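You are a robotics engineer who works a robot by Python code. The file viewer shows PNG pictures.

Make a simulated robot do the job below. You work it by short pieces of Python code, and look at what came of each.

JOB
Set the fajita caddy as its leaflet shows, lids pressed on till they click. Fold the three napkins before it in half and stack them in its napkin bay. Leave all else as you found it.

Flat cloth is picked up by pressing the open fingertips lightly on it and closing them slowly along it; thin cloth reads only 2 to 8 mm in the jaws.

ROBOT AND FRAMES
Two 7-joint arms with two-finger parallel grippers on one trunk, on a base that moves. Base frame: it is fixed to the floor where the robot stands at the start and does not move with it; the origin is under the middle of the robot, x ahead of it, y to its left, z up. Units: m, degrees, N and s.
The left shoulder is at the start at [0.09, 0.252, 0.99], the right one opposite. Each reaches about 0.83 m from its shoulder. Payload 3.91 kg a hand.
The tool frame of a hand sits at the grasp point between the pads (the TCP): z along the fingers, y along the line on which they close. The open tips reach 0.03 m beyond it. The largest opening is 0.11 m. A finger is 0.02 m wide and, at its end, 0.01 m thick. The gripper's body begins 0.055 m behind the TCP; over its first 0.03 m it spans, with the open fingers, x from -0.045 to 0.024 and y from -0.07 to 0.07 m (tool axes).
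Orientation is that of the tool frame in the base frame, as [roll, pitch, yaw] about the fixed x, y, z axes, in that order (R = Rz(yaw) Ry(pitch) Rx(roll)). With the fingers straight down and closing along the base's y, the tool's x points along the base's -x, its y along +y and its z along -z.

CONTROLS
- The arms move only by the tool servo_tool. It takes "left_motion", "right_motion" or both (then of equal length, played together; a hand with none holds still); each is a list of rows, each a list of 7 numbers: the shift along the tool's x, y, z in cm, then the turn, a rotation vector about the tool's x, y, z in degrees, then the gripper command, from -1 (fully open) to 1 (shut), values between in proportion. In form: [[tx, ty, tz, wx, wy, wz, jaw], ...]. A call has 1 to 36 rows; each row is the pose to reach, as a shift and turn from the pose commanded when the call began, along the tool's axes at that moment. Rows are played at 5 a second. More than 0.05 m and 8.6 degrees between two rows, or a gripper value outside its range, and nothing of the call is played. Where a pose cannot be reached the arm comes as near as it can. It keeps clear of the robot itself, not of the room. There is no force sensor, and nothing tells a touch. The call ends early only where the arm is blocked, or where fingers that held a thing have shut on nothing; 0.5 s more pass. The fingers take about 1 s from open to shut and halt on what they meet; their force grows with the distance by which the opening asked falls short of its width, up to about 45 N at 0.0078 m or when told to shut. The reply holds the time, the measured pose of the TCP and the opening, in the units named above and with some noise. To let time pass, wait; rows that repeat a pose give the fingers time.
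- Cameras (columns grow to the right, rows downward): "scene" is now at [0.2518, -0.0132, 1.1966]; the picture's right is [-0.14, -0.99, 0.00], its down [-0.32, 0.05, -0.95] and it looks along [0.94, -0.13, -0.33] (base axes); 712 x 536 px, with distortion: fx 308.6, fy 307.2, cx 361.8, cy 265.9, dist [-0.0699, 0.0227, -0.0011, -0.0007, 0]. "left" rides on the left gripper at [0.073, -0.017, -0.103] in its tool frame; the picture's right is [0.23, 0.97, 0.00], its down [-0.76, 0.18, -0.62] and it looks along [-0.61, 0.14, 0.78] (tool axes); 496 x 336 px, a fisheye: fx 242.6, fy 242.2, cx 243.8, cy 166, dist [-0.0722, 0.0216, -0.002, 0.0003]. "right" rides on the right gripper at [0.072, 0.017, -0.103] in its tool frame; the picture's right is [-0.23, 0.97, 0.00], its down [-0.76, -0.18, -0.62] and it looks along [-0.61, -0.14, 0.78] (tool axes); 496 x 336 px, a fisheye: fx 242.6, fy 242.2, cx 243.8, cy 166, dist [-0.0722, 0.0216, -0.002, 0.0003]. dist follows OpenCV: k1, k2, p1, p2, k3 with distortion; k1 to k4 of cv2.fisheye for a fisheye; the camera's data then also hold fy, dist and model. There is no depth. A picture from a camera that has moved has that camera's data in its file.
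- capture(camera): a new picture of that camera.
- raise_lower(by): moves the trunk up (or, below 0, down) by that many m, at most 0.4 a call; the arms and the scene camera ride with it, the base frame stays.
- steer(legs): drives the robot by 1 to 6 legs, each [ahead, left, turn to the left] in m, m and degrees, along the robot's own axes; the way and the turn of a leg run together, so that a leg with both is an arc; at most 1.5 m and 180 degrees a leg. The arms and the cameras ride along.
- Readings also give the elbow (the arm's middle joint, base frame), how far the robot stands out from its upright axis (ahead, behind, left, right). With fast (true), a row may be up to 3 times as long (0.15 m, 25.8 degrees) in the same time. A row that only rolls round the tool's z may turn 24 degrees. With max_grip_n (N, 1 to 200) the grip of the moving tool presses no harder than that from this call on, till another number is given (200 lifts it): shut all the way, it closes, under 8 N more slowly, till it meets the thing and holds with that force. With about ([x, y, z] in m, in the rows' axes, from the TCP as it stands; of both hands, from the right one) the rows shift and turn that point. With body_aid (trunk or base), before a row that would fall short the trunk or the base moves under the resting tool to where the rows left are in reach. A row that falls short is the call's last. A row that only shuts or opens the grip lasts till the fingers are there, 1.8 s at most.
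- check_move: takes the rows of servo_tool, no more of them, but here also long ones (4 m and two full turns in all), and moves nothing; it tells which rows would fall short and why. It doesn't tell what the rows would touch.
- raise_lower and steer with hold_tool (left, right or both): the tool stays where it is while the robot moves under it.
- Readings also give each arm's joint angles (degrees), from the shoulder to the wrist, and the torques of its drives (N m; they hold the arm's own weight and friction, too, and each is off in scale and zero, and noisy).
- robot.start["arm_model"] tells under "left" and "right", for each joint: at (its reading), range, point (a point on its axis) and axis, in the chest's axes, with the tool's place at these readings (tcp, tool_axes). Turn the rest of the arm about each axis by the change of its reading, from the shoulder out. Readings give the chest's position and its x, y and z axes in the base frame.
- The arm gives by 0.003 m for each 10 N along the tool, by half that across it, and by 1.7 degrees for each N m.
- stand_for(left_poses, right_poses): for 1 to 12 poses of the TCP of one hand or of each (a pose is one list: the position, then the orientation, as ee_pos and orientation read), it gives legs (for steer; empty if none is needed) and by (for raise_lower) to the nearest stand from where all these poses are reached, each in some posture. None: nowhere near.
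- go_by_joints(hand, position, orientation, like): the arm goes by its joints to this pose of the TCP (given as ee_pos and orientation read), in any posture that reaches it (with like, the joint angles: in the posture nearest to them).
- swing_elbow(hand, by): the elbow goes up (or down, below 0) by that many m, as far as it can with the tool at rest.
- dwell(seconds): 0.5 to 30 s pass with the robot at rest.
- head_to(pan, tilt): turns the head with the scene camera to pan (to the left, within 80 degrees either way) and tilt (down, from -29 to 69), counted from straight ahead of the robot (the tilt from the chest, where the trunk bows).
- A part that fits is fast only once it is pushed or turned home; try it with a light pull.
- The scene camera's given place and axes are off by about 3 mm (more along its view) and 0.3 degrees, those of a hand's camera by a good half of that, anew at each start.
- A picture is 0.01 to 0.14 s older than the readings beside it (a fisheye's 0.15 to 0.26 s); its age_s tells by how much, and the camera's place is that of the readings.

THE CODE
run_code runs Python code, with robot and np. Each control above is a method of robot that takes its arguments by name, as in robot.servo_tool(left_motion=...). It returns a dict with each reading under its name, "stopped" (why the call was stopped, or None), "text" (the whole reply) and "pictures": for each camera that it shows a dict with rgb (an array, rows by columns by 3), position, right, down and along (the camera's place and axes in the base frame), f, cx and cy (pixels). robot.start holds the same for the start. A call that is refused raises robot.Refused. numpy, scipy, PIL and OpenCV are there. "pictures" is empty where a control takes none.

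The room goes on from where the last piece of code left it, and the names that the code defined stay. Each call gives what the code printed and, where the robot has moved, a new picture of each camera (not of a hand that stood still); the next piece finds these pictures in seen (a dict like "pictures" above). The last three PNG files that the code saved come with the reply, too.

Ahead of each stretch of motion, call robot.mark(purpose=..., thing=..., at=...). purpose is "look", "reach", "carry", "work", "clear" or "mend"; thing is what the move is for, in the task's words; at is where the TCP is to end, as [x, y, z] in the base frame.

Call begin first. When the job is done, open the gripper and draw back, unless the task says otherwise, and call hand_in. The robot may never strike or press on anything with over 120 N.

Request:
begin()

```text
The code runs in /workdir/runs/start0.
time_s: 0.0
left_ee_pos: [0.4601, 0.1004, 1.0037]
left_orientation: [179.7, -0.5, -179.8]
left_gripper_width: 0.11
left_joint angles: [154.5, 28.5, -89.4, 101.7, 117.7, -98.8, 75.6]
left_joint torques: [14.82, -0.77, 6.83, -2.16, 0.1, -0.23, -0.2]
left_elbow: [0.36, 0.385, 1.1351]
right_ee_pos: [0.4578, -0.3454, 1.0311]
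right_orientation: [180.0, 0.1, -179.5]
right_gripper_width: 0.11
right_joint angles: [16.8, 130.2, 36.5, 103.4, 128.9, -90.8, 32.9]
right_joint torques: [9.99, 8.82, 7.08, -4.1, -0.01, -0.1, 0.0]
right_elbow: [0.1891, -0.495, 1.1969]
trunk travel left (down, up): [-0.249, 0.265]
robot x, y, heading: [0.0013, -0.0029, 0.1]
stands out: [0.51, 0.32, 0.44, 0.58]
chest position: [0.0735, -0.0, 1.002]
chest axes: [[0.8063, 0.0, -0.5915], [0.0, 1.0, 0.0], [0.5915, 0.0, 0.8063]]
head pan, tilt: [-8.2, 19.0]
at 0 s; pictures: scene, right, left
```

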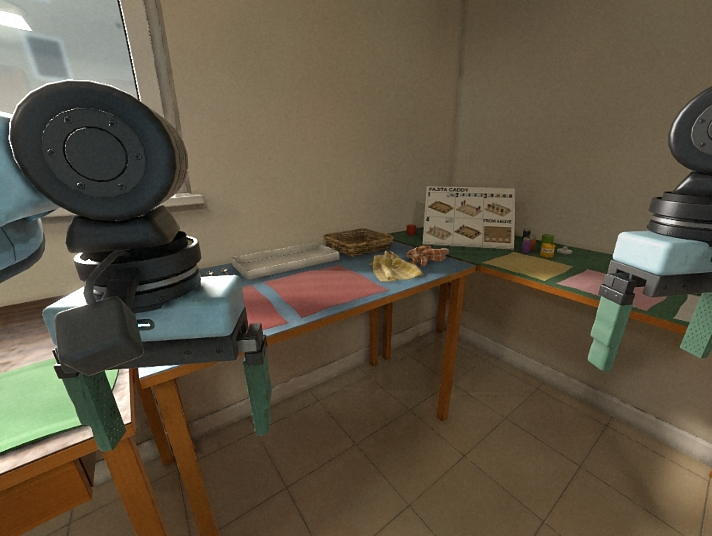

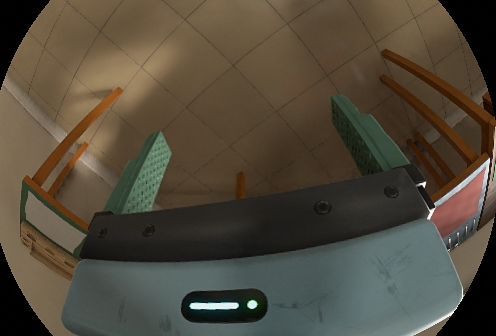

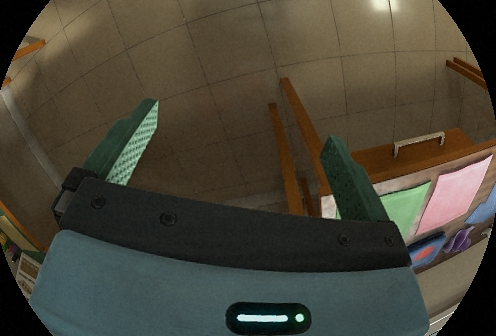

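```python
import numpy as np, cv2, json
from PIL import Image
print(robot.start.keys())
for k,v in robot.start.items():
    if k not in ('pictures','text'): print(k, v)
p=robot.start['pictures']['scene']
print({k:v for k,v in p.items() if k!='rgb'})
im=p['rgb']
Image.fromarray(im[170:330,380:712]).resize((1328,640),Image.LANCZOS).save('a.png')
Image.fromarray(im[200:340,190:480]).resize((1160,560),Image.LANCZOS).save('b.png')
print([m for m in dir(robot) if not m.startswith('_')])
```

```text
dict_keys(['stopped', 'text', 'time_s', 'left_ee_pos', 'left_orientation', 'left_gripper_width', 'left_joint angles', 'left_joint torques', 'left_elbow', 'right_ee_pos', 'right_orientation', 'right_gripper_width', 'right_joint angles', 'right_joint torques', 'right_elbow', 'trunk travel left (down, up)', 'robot x, y, heading', 'stands out', 'chest position', 'chest axes', 'head pan, tilt', 'pictures', 'arm_model'])
stopped None
time_s 0.0
left_ee_pos [0.4601, 0.1004, 1.0037]
left_orientation [179.7, -0.5, -179.8]
left_gripper_width 0.11
left_joint angles [154.5, 28.5, -89.4, 101.7, 117.7, -98.8, 75.6]
left_joint torques [14.82, -0.77, 6.83, -2.16, 0.1, -0.23, -0.2]
left_elbow [0.36, 0.385, 1.1351]
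right_ee_pos [0.4578, -0.3454, 1.0311]
right_orientation [180.0, 0.1, -179.5]
right_gripper_width 0.11
right_joint angles [16.8, 130.2, 36.5, 103.4, 128.9, -90.8, 32.9]
right_joint torques [9.99, 8.82, 7.08, -4.1, -0.01, -0.1, 0.0]
right_elbow [0.1891, -0.495, 1.1969]
trunk travel left (down, up) [-0.249, 0.265]
robot x, y, heading [0.0013, -0.0029, 0.1]
stands out [0.51, 0.32, 0.44, 0.58]
chest position [0.0735, -0.0, 1.002]
chest axes [[0.8063, 0.0, -0.5915], [0.0, 1.0, 0.0], [0.5915, 0.0, 0.8063]]
head pan, tilt [-8.2, 19.0]
arm_model {'left': {'at': [154.46, 28.53, -89.39, 101.73, 117.7, -98.79, 75.59], 'range': [[-66.0, 170.0], [-23.0, 147.0], [-147.0, 147.0], [2.0, 144.0], [-164.0, 164.0], [-115.0, 115.0], [-172.0, 172.0]], 'point': [[0.02, 0.182, 0.0], [0.02, 0.252, 0.0], [0.0578, 0.2997, 0.0791], [0.1519, 0.3846, 0.2769], [0.1756, 0.2992, 0.3289], [0.1997, 0.0992, 0.3843], [0.2319, 0.0995, 0.3397]], 'axis': [[0.0, -1.0, 0.0], [-0.9023, 0.0, 0.4311], [-0.3787, -0.4777, -0.7927], [0.9044, -0.0093, -0.4265], [-0.1153, 0.9572, -0.2653], [-0.7841, -0.2517, -0.5674], [-0.5851, -0.0054, 0.8109]], 'slides': [False, False, False, False, False, False, False], 'tcp': [0.3108, 0.1003, 0.2302], 'tool_axes': [[-0.8109, -0.003, -0.5851], [-0.0056, 1.0, 0.0027], [0.5851, 0.0054, -0.8109]]}, 'right': {'at': [16.81, 130.18, 36.47, 103.43, 128.93, -90.77, 32.93], 'range': [[-66.0, 170.0], [-23.0, 147.0], [-147.0, 147.0], [2.0, 144.0], [-164.0, 164.0], [-115.0, 115.0], [-172.0, 172.0]], 'point': [[0.02, -0.182, 0.0], [0.02, -0.252, 0.0], [0.0014, -0.3283, 0.0617], [-0.0229, -0.4948, 0.2255], [0.0414, -0.4603, 0.2979], [0.1802, -0.3453, 0.4035], [0.2128, -0.3453, 0.3592]], 'axis': [[0.0, -1.0, 0.0], [-0.9573, 0.0, -0.2892], [-0.1866, -0.7641, 0.6176], [-0.7467, 0.5188, 0.4163], [0.6644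, 0.5505, 0.5056], [0.4434, -0.8348, 0.3263], [0.5927, 0.0, -0.8054]], 'slides': [False, False, False, False, False, False, False], 'tcp': [0.2928, -0.3453, 0.2505], 'tool_axes': [[-0.8054, -0.0082, -0.5927], [-0.0066, 1.0, -0.0048], [0.5927, 0.0, -0.8054]]}}
{'position': array([ 0.2518, -0.0132,  1.1966]), 'right': array([-0.1425, -0.9898,  0.    ]), 'down': array([-0.3227,  0.0465, -0.9453]), 'along': array([ 0.9357, -0.1347, -0.3261]), 'f': 308.6, 'cx': 361.8, 'cy': 265.9, 'fy': 307.2, 'dist': array([-0.0699,  0.0227, -0.0011, -0.0007,  0.    ]), 'model': 'radial', 'age_s': 0.05}
['Refused', 'start']
at 0 s; pictures: a.png, b.png
```

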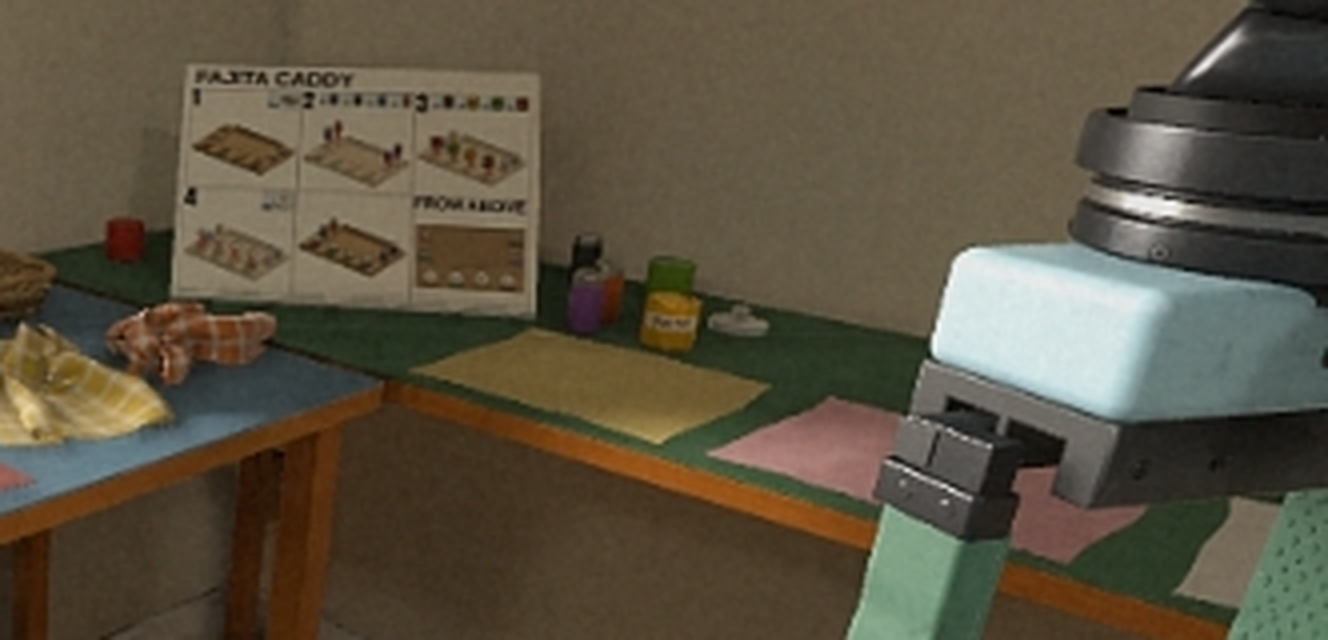

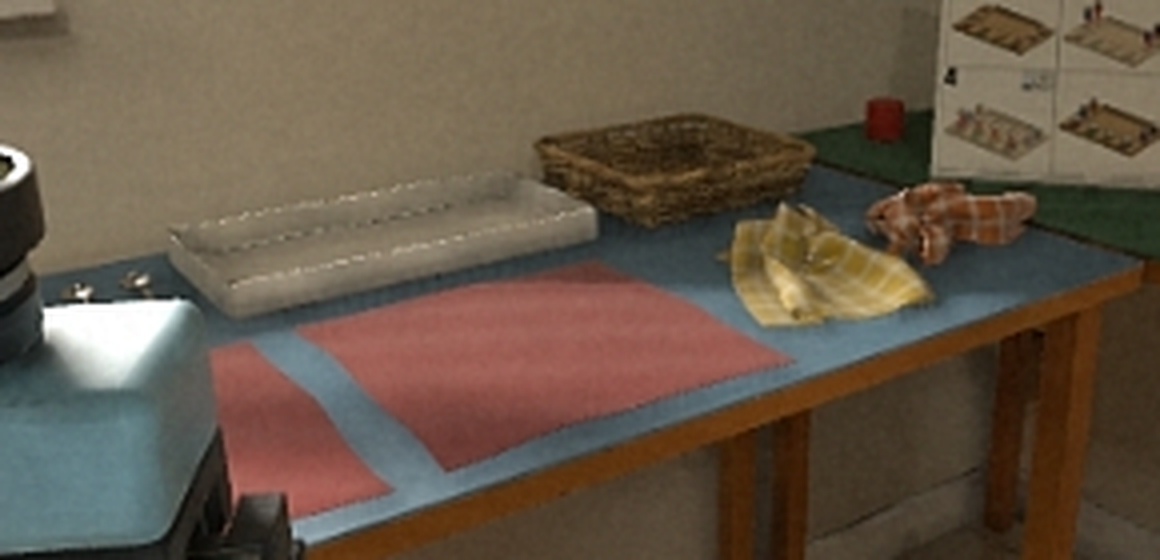

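```python
from scipy.spatial.transform import Rotation as Rot
def ray(p,u,v):
    K=np.array([[p['f'],0,p['cx']],[0,p.get('fy',p['f']),p['cy']],[0,0,1]],float)
    pt=np.array([[[u,v]]],float)
    if p.get('model')=='radial':
        x=cv2.undistortPointsIter(pt,K,np.array(p['dist'],float),None,None,(3,100,1e-9))[0,0]
    else:
        x=cv2.fisheye.undistortPoints(pt,K,np.array(p['dist'],float)[:4])[0,0]
    d=x[0]*np.array(p['right'])+x[1]*np.array(p['down'])+np.array(p['along'])
    return np.array(p['position'],float), d/np.linalg.norm(d)
def hit(p,u,v,z):
    o,d=ray(p,u,v); return o+d*(z-o[2])/d[2]
def proj(p,P):
    P=np.atleast_2d(np.array(P,float))-np.array(p['position'])
    c=np.stack([P@np.array(p['right']),P@np.array(p['down']),P@np.array(p['along'])],1)
    K=np.array([[p['f'],0,p['cx']],[0,p.get('fy',p['f']),p['cy']],[0,0,1]],float)
    if p.get('model')=='radial':
        uv=cv2.projectPoints(c[:,None,:],np.zeros(3),np.zeros(3),K,np.array(p['dist'],float))[0][:,0]
    else:
        uv=cv2.fisheye.projectPoints(c[:,None,:],np.zeros(3),np.zeros(3),K,np.array(p['dist'],float)[:4])[0][:,0]
    return uv
def tri(obs):
    A=np.zeros((3,3));b=np.zeros(3)
    rs=[ray(*o) for o in obs]
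    for o,d in rs:
        M=np.eye(3)-np.outer(d,d);A+=M;b+=M@o
    X=np.linalg.solve(A,b)
    return X,[float(np.linalg.norm(np.cross(X-o,d))) for o,d in rs]
def crop(p,x0,y0,x1,y1,s,name,gain=1.0,grid=0):
    im=p['rgb'] if isinstance(p,dict) else p
    c=np.clip(im[y0:y1,x0:x1].astype(float)*gain,0,255).astype(np.uint8)
    c=cv2.resize(c,None,fx=s,fy=s,interpolation=cv2.INTER_CUBIC)
    if grid:
        for x in range((x0//grid+1)*grid,x1,grid):
            X=int((x-x0+.5)*s); cv2.line(c,(X,0),(X,8),(255,255,0),1); cv2.putText(c,str(x),(X-12,20),0,.4,(255,255,0),1)
        for y in range((y0//grid+1)*grid,y1,grid):
            Y=int((y-y0+.5)*s); cv2.line(c,(0,Y),(8,Y),(255,255,0),1); cv2.putText(c,str(y),(10,Y+4),0,.4,(255,255,0),1)
    Image.fromarray(c).save(name)
S0=robot.start['pictures']['scene']
robot.mark(purpose='look',thing='fajita caddy',at=[0.4578,-0.3454,1.0311])
r=robot.head_to(pan=-55,tilt=25)
print(r['text'])
S1=r['pictures']['scene'] if r['pictures'] else robot.capture(camera='scene')['pictures']['scene']
crop(S1,0,0,712,536,2,'a.png',1.3,50)
```

```text
time_s: 1.5
left_ee_pos: [0.4601, 0.1004, 1.0037]
left_orientation: [179.7, -0.5, -179.8]
left_gripper_width: 0.11
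left_joint angles: [154.5, 28.5, -89.4, 101.7, 117.7, -98.8, 75.6]
left_joint torques: [15.41, -0.7, 7.02, -2.29, 0.11, -0.06, -0.14]
left_elbow: [0.36, 0.385, 1.1351]
right_ee_pos: [0.4578, -0.3454, 1.0311]
right_orientation: [180.0, 0.1, -179.5]
right_gripper_width: 0.11
right_joint angles: [16.8, 130.2, 36.5, 103.4, 128.9, -90.8, 32.9]
right_joint torques: [9.94, 8.84, 6.94, -4.03, -0.02, -0.09, 0.0]
right_elbow: [0.1891, -0.495, 1.1969]
trunk travel left (down, up): [-0.249, 0.265]
robot x, y, heading: [0.0013, -0.0029, 0.1]
stands out: [0.51, 0.32, 0.44, 0.58]
chest position: [0.0735, -0.0, 1.002]
chest axes: [[0.8063, 0.0, -0.5915], [0.0, 1.0, 0.0], [0.5915, 0.0, 0.8063]]
head pan, tilt: [-54.9, 25.0]
at 2 s; pictures: scene, a.png
```

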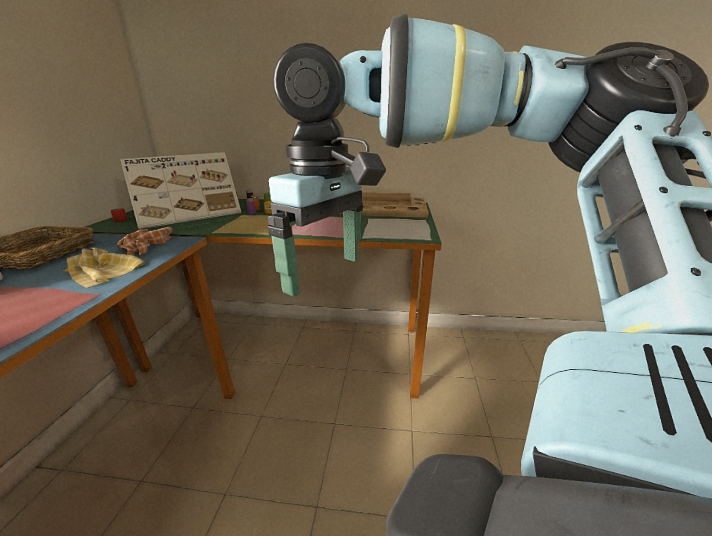

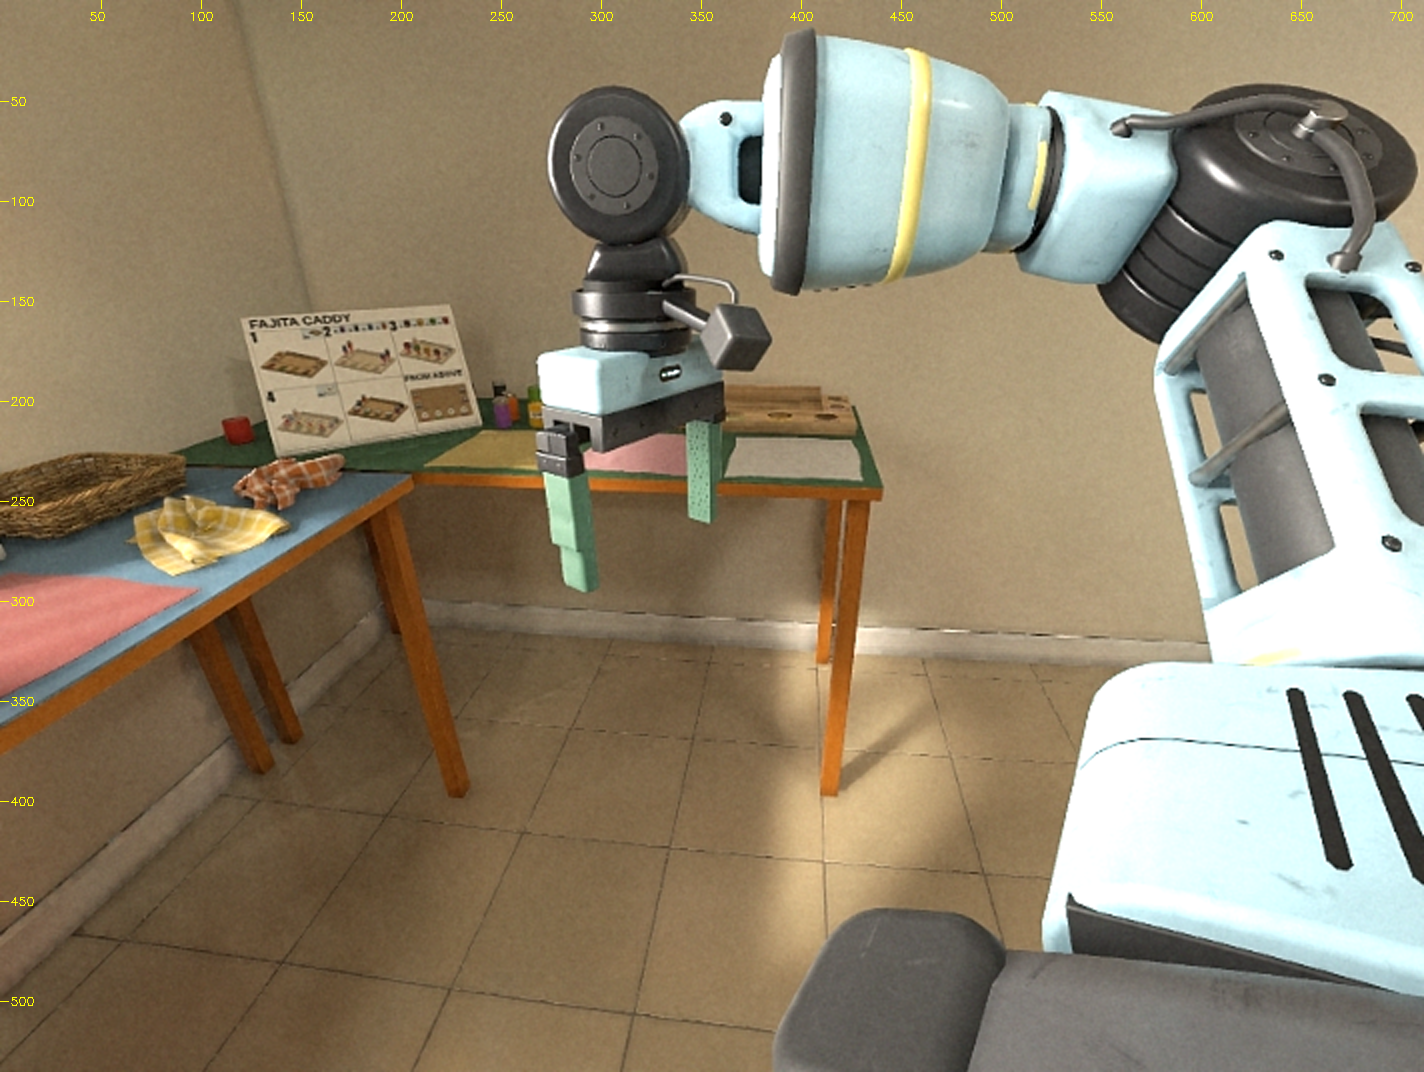

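```python
np.set_printoptions(precision=4,suppress=True)
print({k:v for k,v in S1.items() if k!='rgb'})
for n,(u,v) in dict(legFR=(415,398),legBR=(411,331),blueleg=(229,398),bl2=(131,386),g3=(146,371),skirt=(500,330),skirt2=(220,313),skirtL=(50,455)).items():
    print(n,hit(S1,u,v,0))
print('blueleg S0',hit(S0,443,420,0), hit(S0,373,365,0),hit(S0,387,360,0))
# table height
f=hit(S1,415,398,0)
for z in (.7,.75,.8,.85,.9):
    print(z,proj(S1,[f[0],f[1],z]),'cornerFR',hit(S1,441,244,z),'join',hit(S1,206,237,z),hit(S0,476,265,z),'BR',hit(S1,427,203,z))
crop(S1,100,140,460,270,4,'a.png',1.3,20)
```

```text
{'position': array([ 0.2124, -0.0753,  1.1869]), 'right': array([-0.8184, -0.5746,  0.    ]), 'down': array([-0.2431,  0.3462, -0.9061]), 'along': array([ 0.5207, -0.7416, -0.4231]), 'f': 308.6, 'cx': 361.8, 'cy': 265.9, 'fy': 307.2, 'dist': array([-0.0699,  0.0227, -0.0011, -0.0007,  0.    ]), 'model': 'radial', 'age_s': 0.023}
legFR [ 0.6051 -1.0765  0.    ]
legBR [ 0.8627 -1.5389  0.    ]
blueleg [ 1.3292 -0.5596  0.    ]
bl2 [ 1.797 -0.304  0.   ]
g3 [ 1.8486 -0.3972  0.    ]
skirt [ 0.3972 -1.8678  0.    ]
skirt2 [ 2.0304 -0.9576  0.    ]
skirtL [1.6577 0.0383 0.    ]
blueleg S0 [ 1.3305 -0.5698  0.    ] [ 1.8108 -0.3075  0.    ] [ 1.8478 -0.4041  0.    ]
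0.7 [[429.5126 265.6423]] cornerFR [ 0.6568 -1.3184  0.7   ] join [ 1.6061 -0.7691  0.7   ] [ 1.608  -0.7883  0.7   ] BR [ 1.029  -1.9996  0.7   ]
0.75 [[430.7669 253.3868]] cornerFR [ 0.6111 -1.1907  0.75  ] join [ 1.463  -0.6978  0.75  ] [ 1.4715 -0.7103  0.75  ] BR [ 0.9451 -1.802   0.75  ]
0.8 [[432.0517 240.6732]] cornerFR [ 0.5655 -1.0631  0.8   ] join [ 1.3199 -0.6266  0.8   ] [ 1.3349 -0.6322  0.8   ] BR [ 0.8613 -1.6044  0.8   ]
0.85 [[433.3669 227.4845]] cornerFR [ 0.5199 -0.9354  0.85  ] join [ 1.1767 -0.5554  0.85  ] [ 1.1984 -0.5542  0.85  ] BR [ 0.7774 -1.4068  0.85  ]
0.9 [[434.7124 213.804 ]] cornerFR [ 0.4742 -0.8078  0.9   ] join [ 1.0336 -0.4841  0.9   ] [ 1.0618 -0.4761  0.9   ] BR [ 0.6936 -1.2092  0.9   ]
at 2 s; pictures: a.png
```

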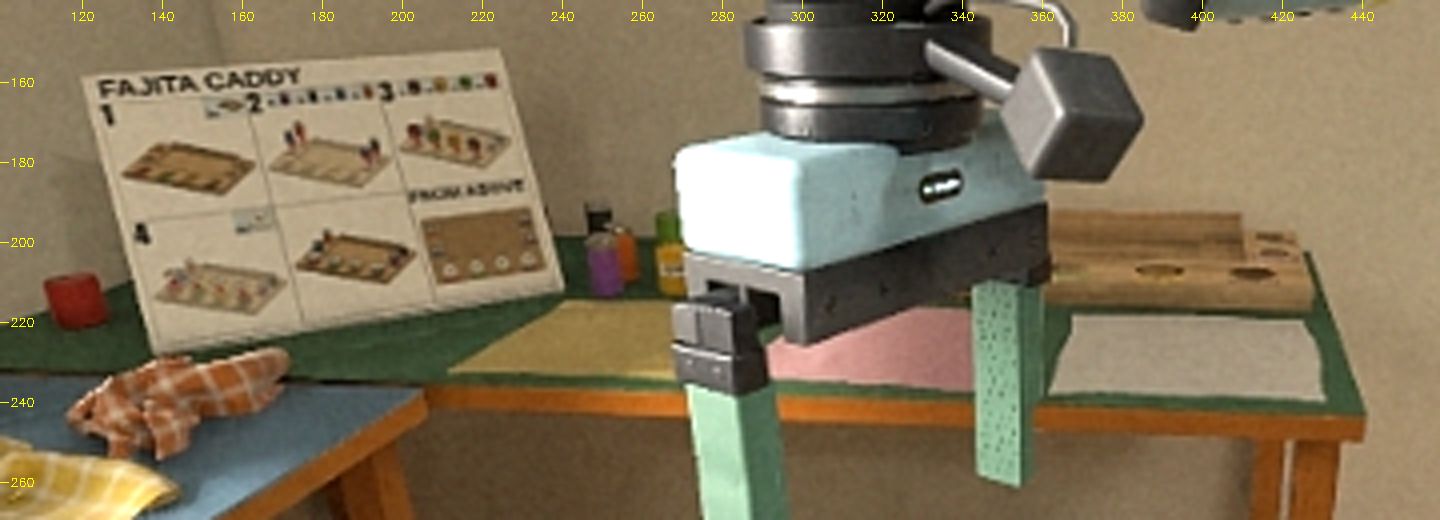

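```python
robot.mark(purpose='reach',thing='fajita caddy',at=[0.66,-1.03,1.03])
r=robot.steer(legs=[[0.50,0,-35]])
print(r['text'])
S2=r['pictures']['scene'] if r['pictures'] else robot.capture(camera='scene')['pictures']['scene']
```

```text
time_s: 4.8
left_ee_pos: [0.8889, -0.3312, 1.0037]
left_orientation: [179.7, -0.5, 144.7]
left_gripper_width: 0.11
left_joint angles: [154.5, 28.5, -89.4, 101.7, 117.7, -98.8, 75.6]
left_joint torques: [15.21, -0.11, 6.5, -2.36, 0.16, -0.2, -0.08]
left_elbow: [0.9721, -0.041, 1.135]
right_ee_pos: [0.6284, -0.6926, 1.0306]
right_orientation: [-180.0, 0.1, 145.0]
right_gripper_width: 0.11
right_joint angles: [16.8, 130.2, 36.5, 103.4, 128.9, -90.8, 32.9]
right_joint torques: [10.06, 9.35, 7.06, -4.13, 0.05, -0.11, 0.0]
right_elbow: [0.3221, -0.6579, 1.1972]
trunk travel left (down, up): [-0.249, 0.265]
robot x, y, heading: [0.4544, -0.1437, -35.6]
stands out: [0.51, 0.32, 0.44, 0.58]
chest position: [0.5157, -0.1883, 1.0021]
chest axes: [[0.6566, -0.4676, -0.5918], [0.5801, 0.8145, 0.0001], [0.482, -0.3433, 0.8061]]
head pan, tilt: [-54.9, 25.0]
at 5 s; pictures: scene, right, left
```

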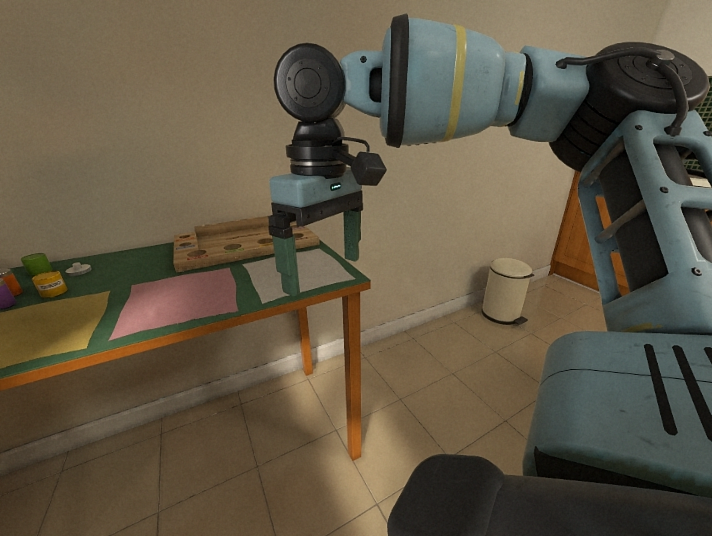

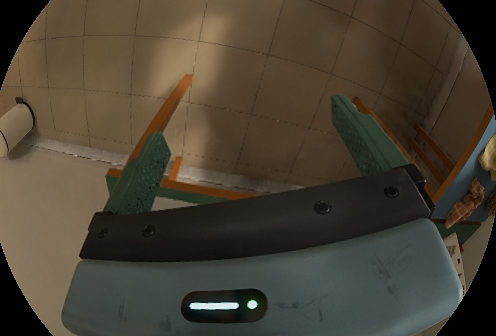

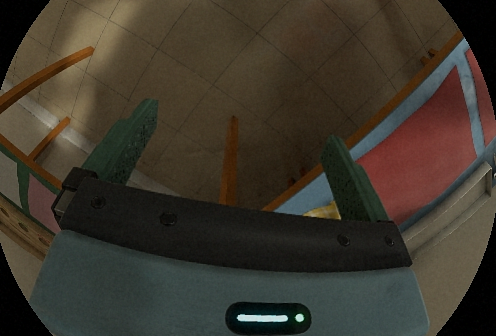

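```python
crop(S2,0,200,400,400,4,'a.png',1.5,20)
X,e=tri([(S1,441,243.5),(S2,370.5,281)]);print(X,e)
for z in (.78,.79,.8,.81):
    a=hit(S2,370.5,281,z);b=hit(S2,0,378,z);print(z,a,b,np.degrees(np.arctan2(*(b-a)[[1,0]])),hit(S1,441,243.5,z))
print(hit(S2,355,459,0),hit(S2,309,375,0))
```

```text
[ 0.5577 -1.041   0.8108] [0.0003096673477078177, 0.00030966734770765397]
0.78 [ 0.5553 -1.0998  0.78  ] [ 1.2319 -0.7247  0.78  ] 29.006034066724432 [ 0.5857 -1.1191  0.78  ]
0.79 [ 0.556  -1.0809  0.79  ] [ 1.216 -0.715  0.79 ] 29.006034066724432 [ 0.5766 -1.0935  0.79  ]
0.8 [ 0.5568 -1.062   0.8   ] [ 1.2001 -0.7053  0.8   ] 29.00603406672441 [ 0.5674 -1.0678  0.8   ]
0.81 [ 0.5575 -1.0431  0.81  ] [ 1.1842 -0.6956  0.81  ] 29.006034066724432 [ 0.5582 -1.0422  0.81  ]
[ 0.6061 -1.0745 -0.    ] [ 0.8508 -1.5269  0.    ]
at 5 s; pictures: a.png
```

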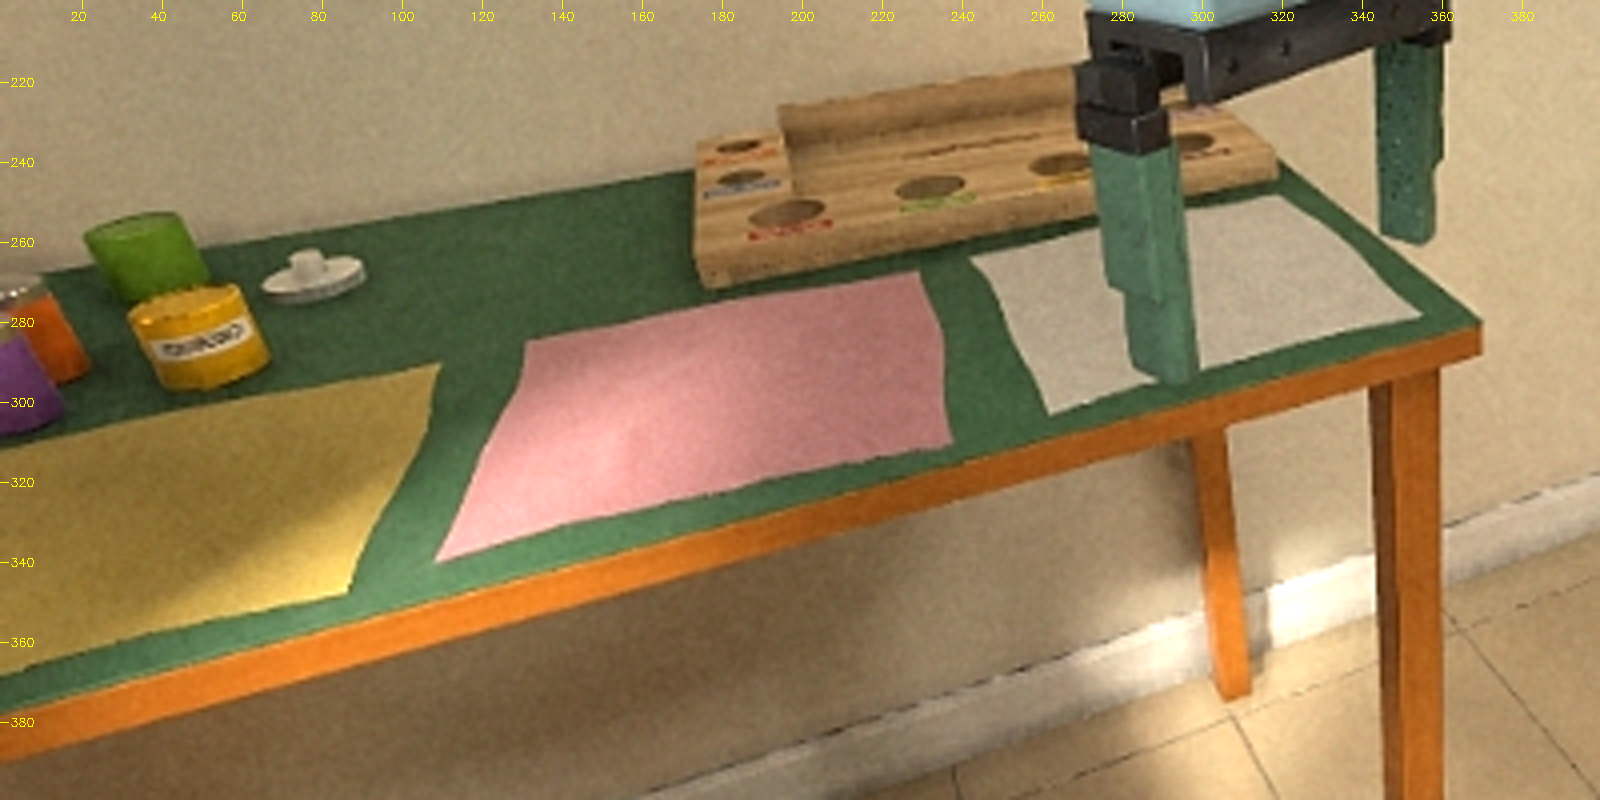

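```python
TH=np.radians(-61.0); C0=np.array([0.557,-1.042,0])
RT=Rot.from_euler('z',TH).as_matrix()
def W(p): return C0+RT@np.array(p,float)      # table frame -> base
def T(p): return RT.T@(np.array(p,float)-C0)  # base -> table frame
last=r
def leg_to(x,y,h):
    rx,ry,rh=last['robot x, y, heading']
    w=W([x,y,0])[:2]-[rx,ry]; a=np.radians(rh)
    d=np.array([[np.cos(a),np.sin(a)],[-np.sin(a),np.cos(a)]])@w
    t=np.radians(np.degrees(TH)+h-rh)
    V=np.eye(2) if abs(t)<1e-4 else np.array([[np.sin(t)/t,-(1-np.cos(t))/t],[(1-np.cos(t))/t,np.sin(t)/t]])
    s=np.linalg.solve(V,d); return [float(s[0]),float(s[1]),float(np.degrees(t))]
lg=leg_to(-0.40,0.50,0);print(lg)
robot.mark(purpose='reach',thing='fajita caddy',at=list(W([0.06,0.155,1.03])))
last=robot.steer(legs=[lg]);print(last['stopped'])
robot.mark(purpose='look',thing='leaflet',at=list(W([0.06,0.155,1.03])))
last=robot.head_to(pan=10,tilt=30)
print(last['text'])
S3=robot.capture(camera='scene')['pictures']['scene']
crop(S3,0,0,712,536,2,'a.png',1.3,50)
```

```text
[0.46244449046759684, 0.055185185550787545, -25.4]
None
time_s: 9.2
left_ee_pos: [1.1138, -0.803, 1.0039]
left_orientation: [179.7, -0.5, 119.1]
left_gripper_width: 0.11
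left_joint angles: [154.5, 28.5, -89.4, 101.7, 117.7, -98.8, 75.6]
left_joint torques: [14.81, -1.02, 7.04, -2.26, 0.04, -0.14, -0.08]
left_elbow: [1.3141, -0.5771, 1.135]
right_ee_pos: [0.7224, -1.0162, 1.0308]
right_orientation: [180.0, 0.1, 119.4]
right_gripper_width: 0.11
right_joint angles: [16.8, 130.2, 36.5, 103.4, 128.9, -90.8, 32.9]
right_joint torques: [9.98, 8.89, 7.05, -4.19, -0.02, -0.09, 0.02]
right_elbow: [0.4609, -0.853, 1.197]
trunk travel left (down, up): [-0.249, 0.265]
robot x, y, heading: [0.8049, -0.4466, -61.3]
stands out: [0.51, 0.32, 0.44, 0.58]
chest position: [0.8386, -0.5129, 1.002]
chest axes: [[0.3899, -0.7057, -0.5915], [0.8753, 0.4836, 0.0], [0.2861, -0.5177, 0.8063]]
head pan, tilt: [10.1, 30.1]
at 9 s; pictures: scene, right, left, a.png
```

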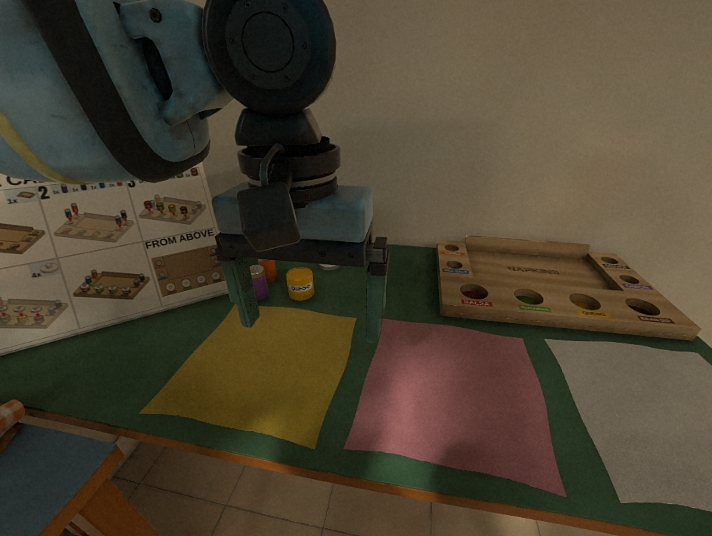

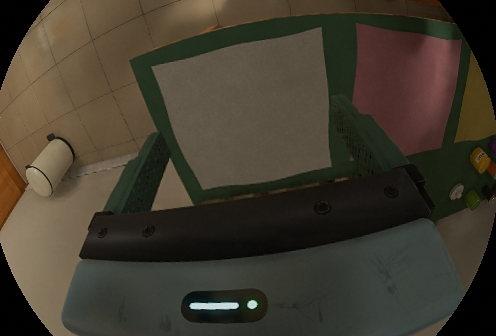

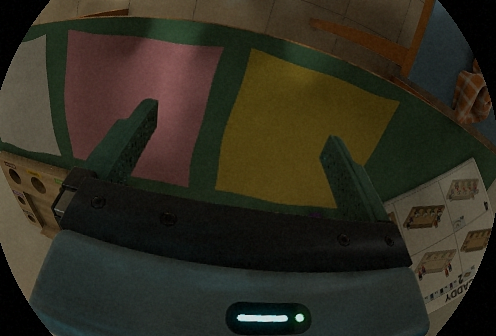

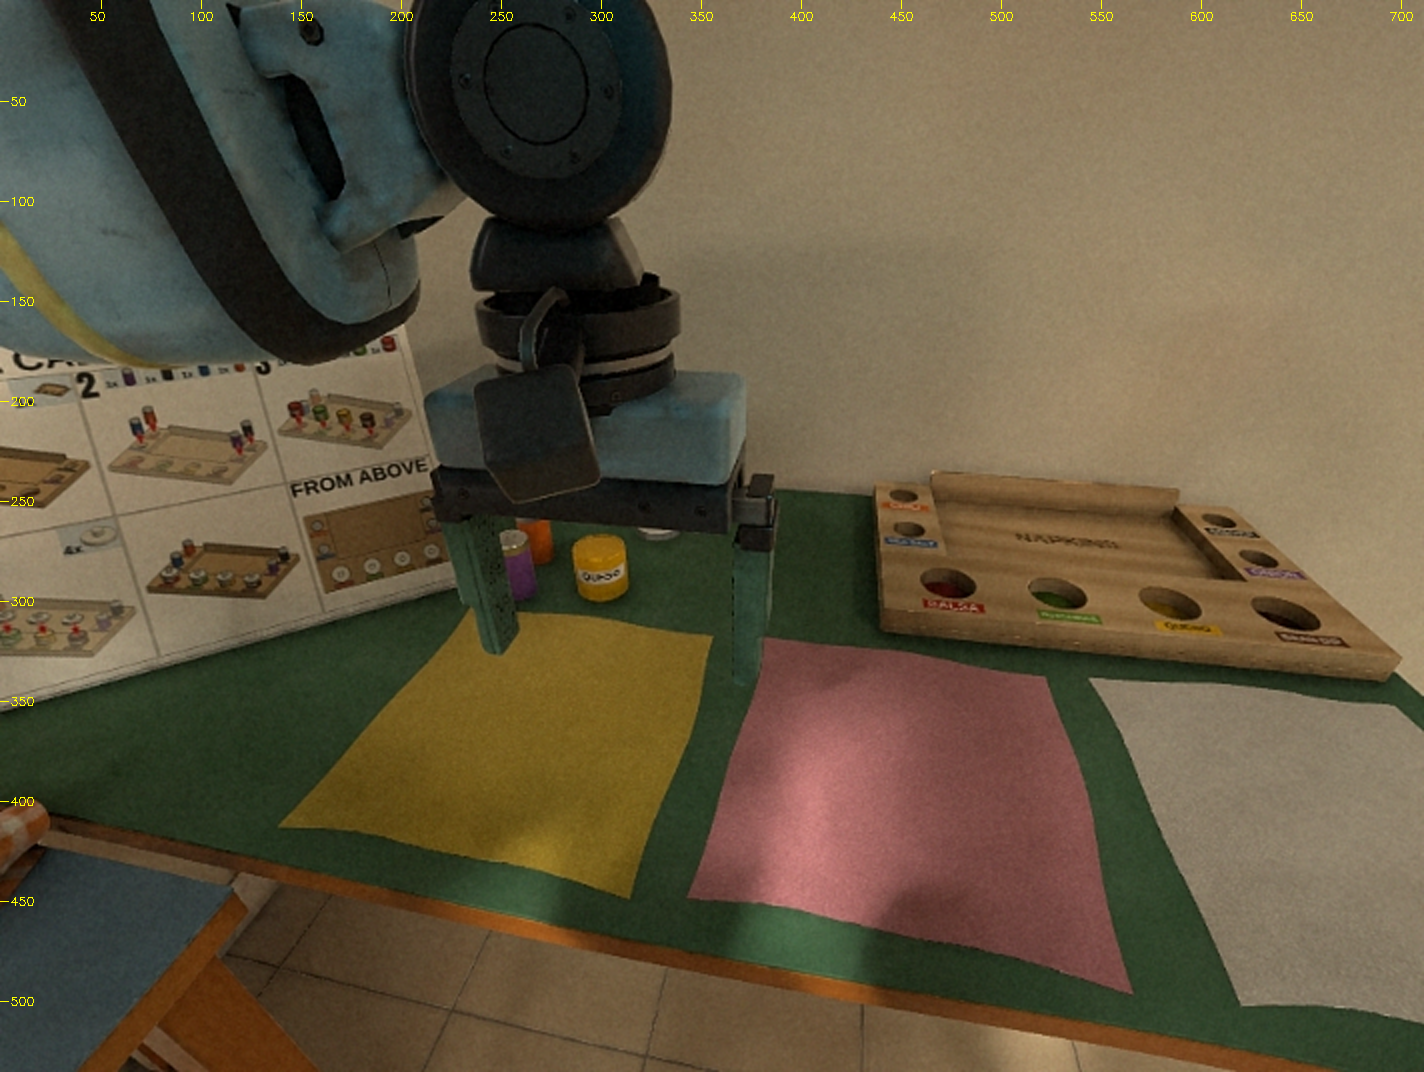

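```python
def avg(cam,n=8):
    ps=[robot.capture(camera=cam)['pictures'][cam] for i in range(n)]
    p=dict(ps[-1]); p['rgbf']=np.mean([q['rgb'].astype(np.float32) for q in ps],0); p['rgb']=np.clip(p['rgbf']+.5,0,255).astype(np.uint8)
    for k in ('position','right','down','along'): p[k]=np.mean([q[k] for q in ps],0)
    return p
def crop(p,x0,y0,x1,y1,s,name,gain=1.0,grid=0,gamma=1.0,rot=False,pts=None):
    im=p.get('rgbf',p['rgb']) if isinstance(p,dict) else p
    c=im[y0:y1,x0:x1].astype(np.float32)
    c=cv2.resize(c,None,fx=s,fy=s,interpolation=cv2.INTER_CUBIC)
    c=np.ascontiguousarray((np.clip(c*gain/255,0,1)**gamma*255).astype(np.uint8))
    if pts is not None:
        for u,v in pts:
            cv2.circle(c,(int(round((u-x0+.5)*s)),int(round((v-y0+.5)*s))),1,(0,255,255),-1)
    if rot: c=np.ascontiguousarray(c[::-1,::-1])
    if grid and not rot:
        for x in range((x0//grid+1)*grid,x1,grid):
            X=int((x-x0+.5)*s); cv2.line(c,(X,0),(X,8),(255,255,0),1); cv2.putText(c,str(x),(X-12,20),0,.4,(255,255,0),1)
        for y in range((y0//grid+1)*grid,y1,grid):
            Y=int((y-y0+.5)*s); cv2.line(c,(0,Y),(8,Y),(255,255,0),1); cv2.putText(c,str(y),(10,Y+4),0,.4,(255,255,0),1)
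    Image.fromarray(c).save(name)
S3=avg('scene');R3=avg('right');L3=avg('left')
crop(S3,0,160,240,360,6,'a.png',1.8,20)
crop(S3,425,225,712,350,5,'b.png',1.8,20)
crop(R3,420,130,496,230,9,'c.png',2.0,10)
```

```text
at 9 s; pictures: a.png, b.png, c.png
```

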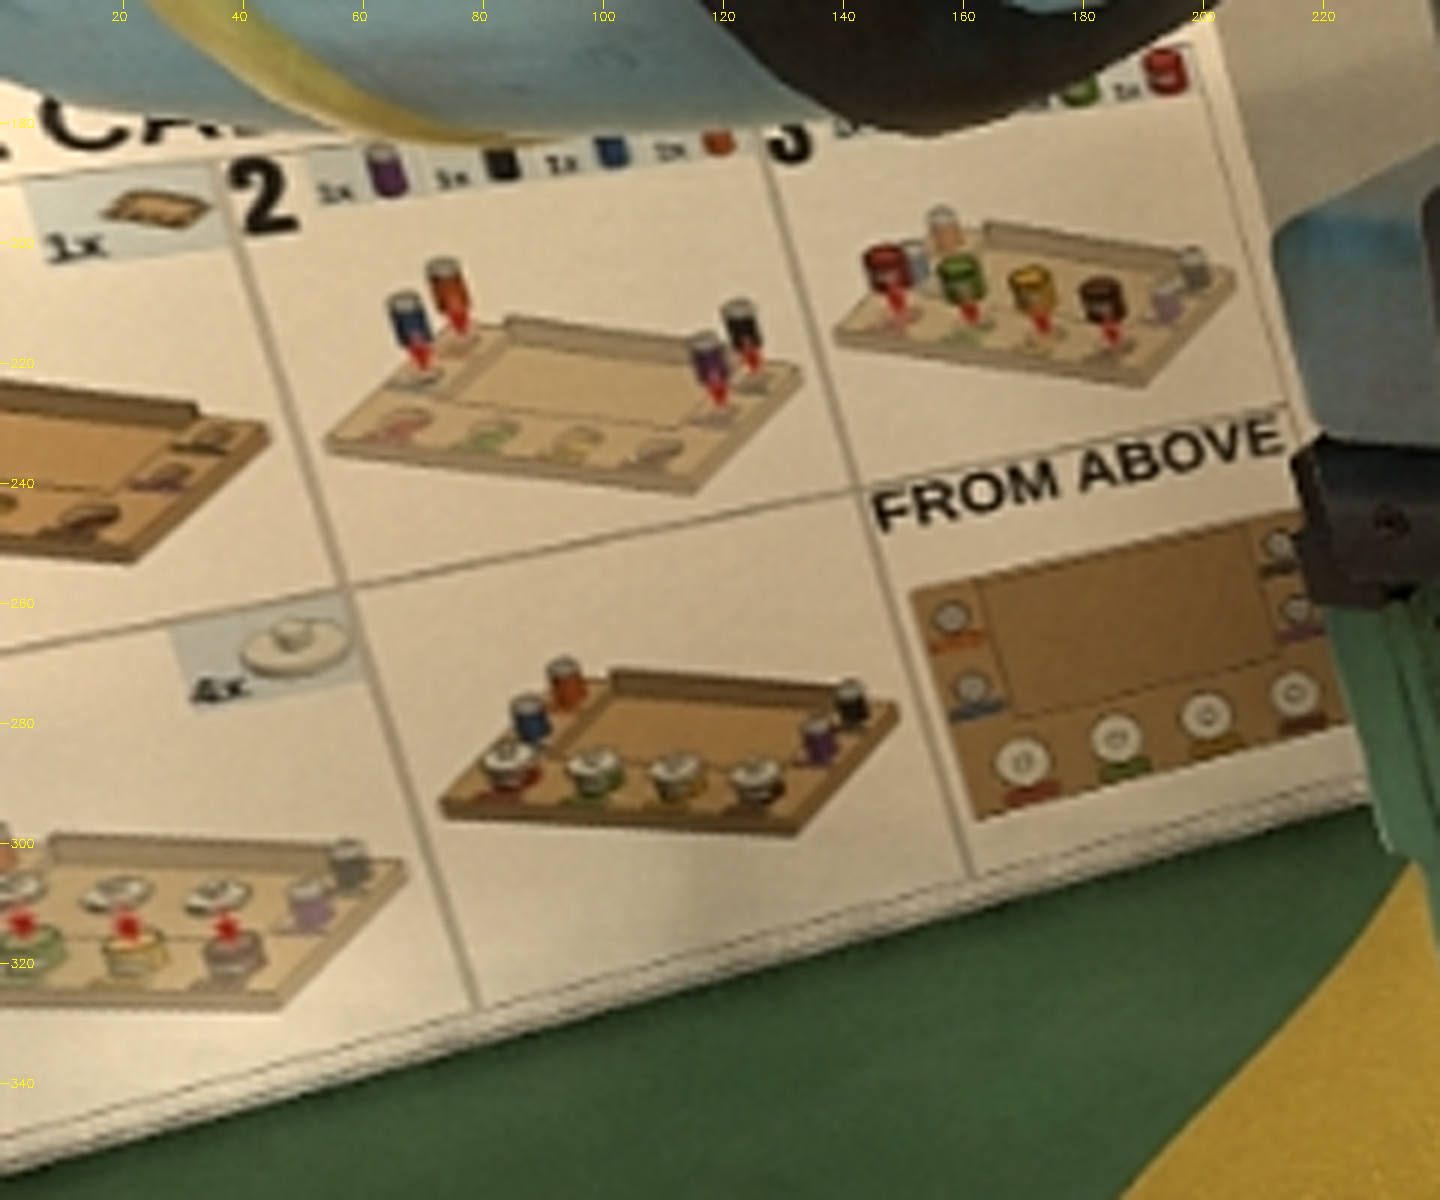

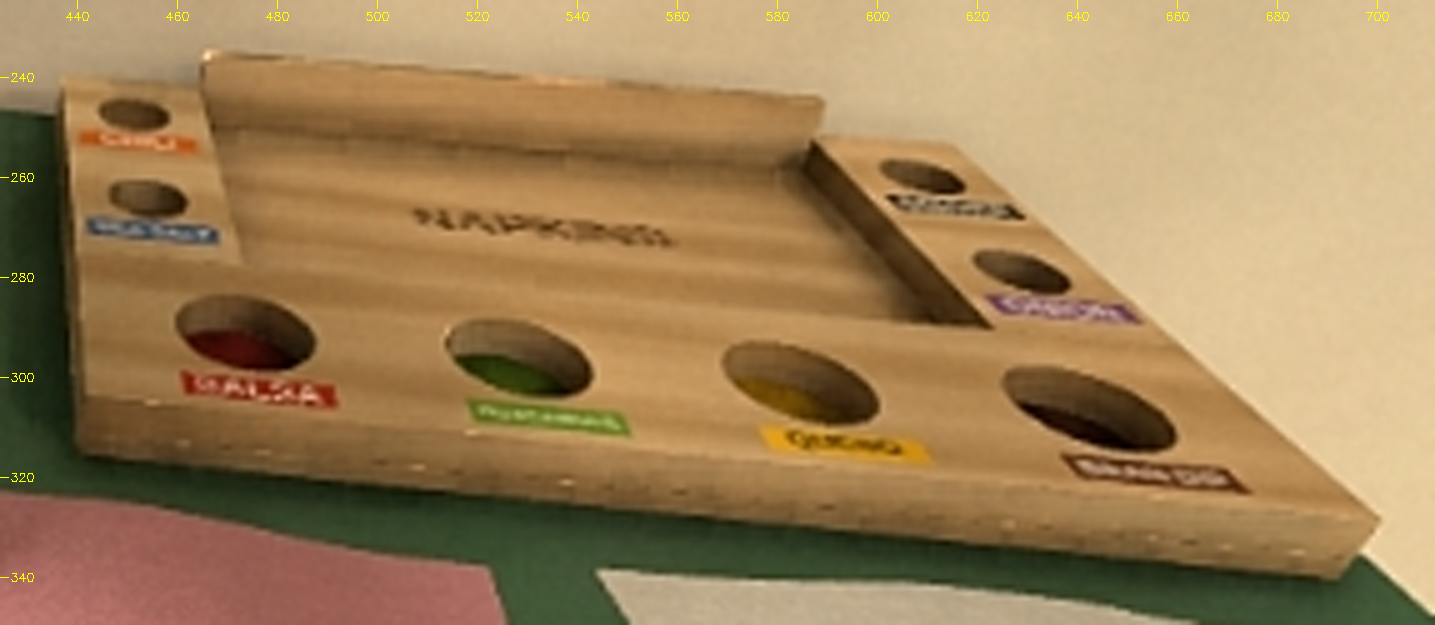

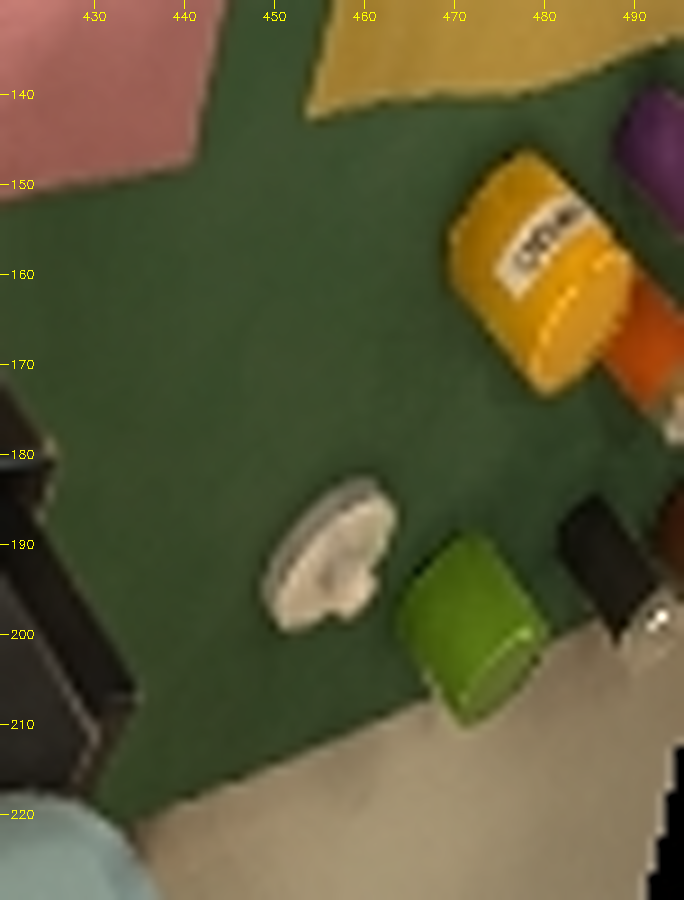

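```python
robot.mark(purpose='look',thing='shakers, dips and lids',at=list(W([0.06,0.6,1.24])))
last=robot.raise_lower(by=0.24)
print(last['text'])
S4=avg('scene');R4=avg('right');L4=avg('left')
crop(S4,0,0,712,536,2,'a.png',1.5,50)
crop(R4,0,0,496,336,3,'b.png',1.5,50)
crop(L4,0,0,496,336,3,'c.png',1.8,50)
```

```text
time_s: 12.7
left_ee_pos: [1.1144, -0.8039, 1.242]
left_orientation: [179.7, -0.6, 119.0]
left_gripper_width: 0.11
left_joint angles: [113.2, 21.8, -69.5, 87.5, 99.4, -114.8, 69.6]
left_joint torques: [18.82, -1.18, 6.73, -0.64, 0.01, -0.02, -0.17]
left_elbow: [1.272, -0.5753, 1.3021]
right_ee_pos: [0.7227, -1.0172, 1.2694]
right_orientation: [179.9, -0.1, 119.5]
right_gripper_width: 0.11
right_joint angles: [-14.9, 139.2, 34.6, 89.5, 132.1, -86.8, 24.6]
right_joint torques: [12.79, 6.91, 6.7, -4.13, -0.01, -0.09, 0.03]
right_elbow: [0.4859, -0.8182, 1.4571]
trunk travel left (down, up): [-0.489, 0.025]
robot x, y, heading: [0.805, -0.4467, -61.3]
stands out: [0.51, 0.28, 0.42, 0.54]
chest position: [0.8058, -0.4531, 1.2408]
chest axes: [[0.4707, -0.8519, -0.2294], [0.8753, 0.4836, 0.0001], [0.1109, -0.2008, 0.9733]]
head pan, tilt: [10.1, 30.1]
at 13 s; pictures: scene, right, left, a.png, b.png, c.png
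```

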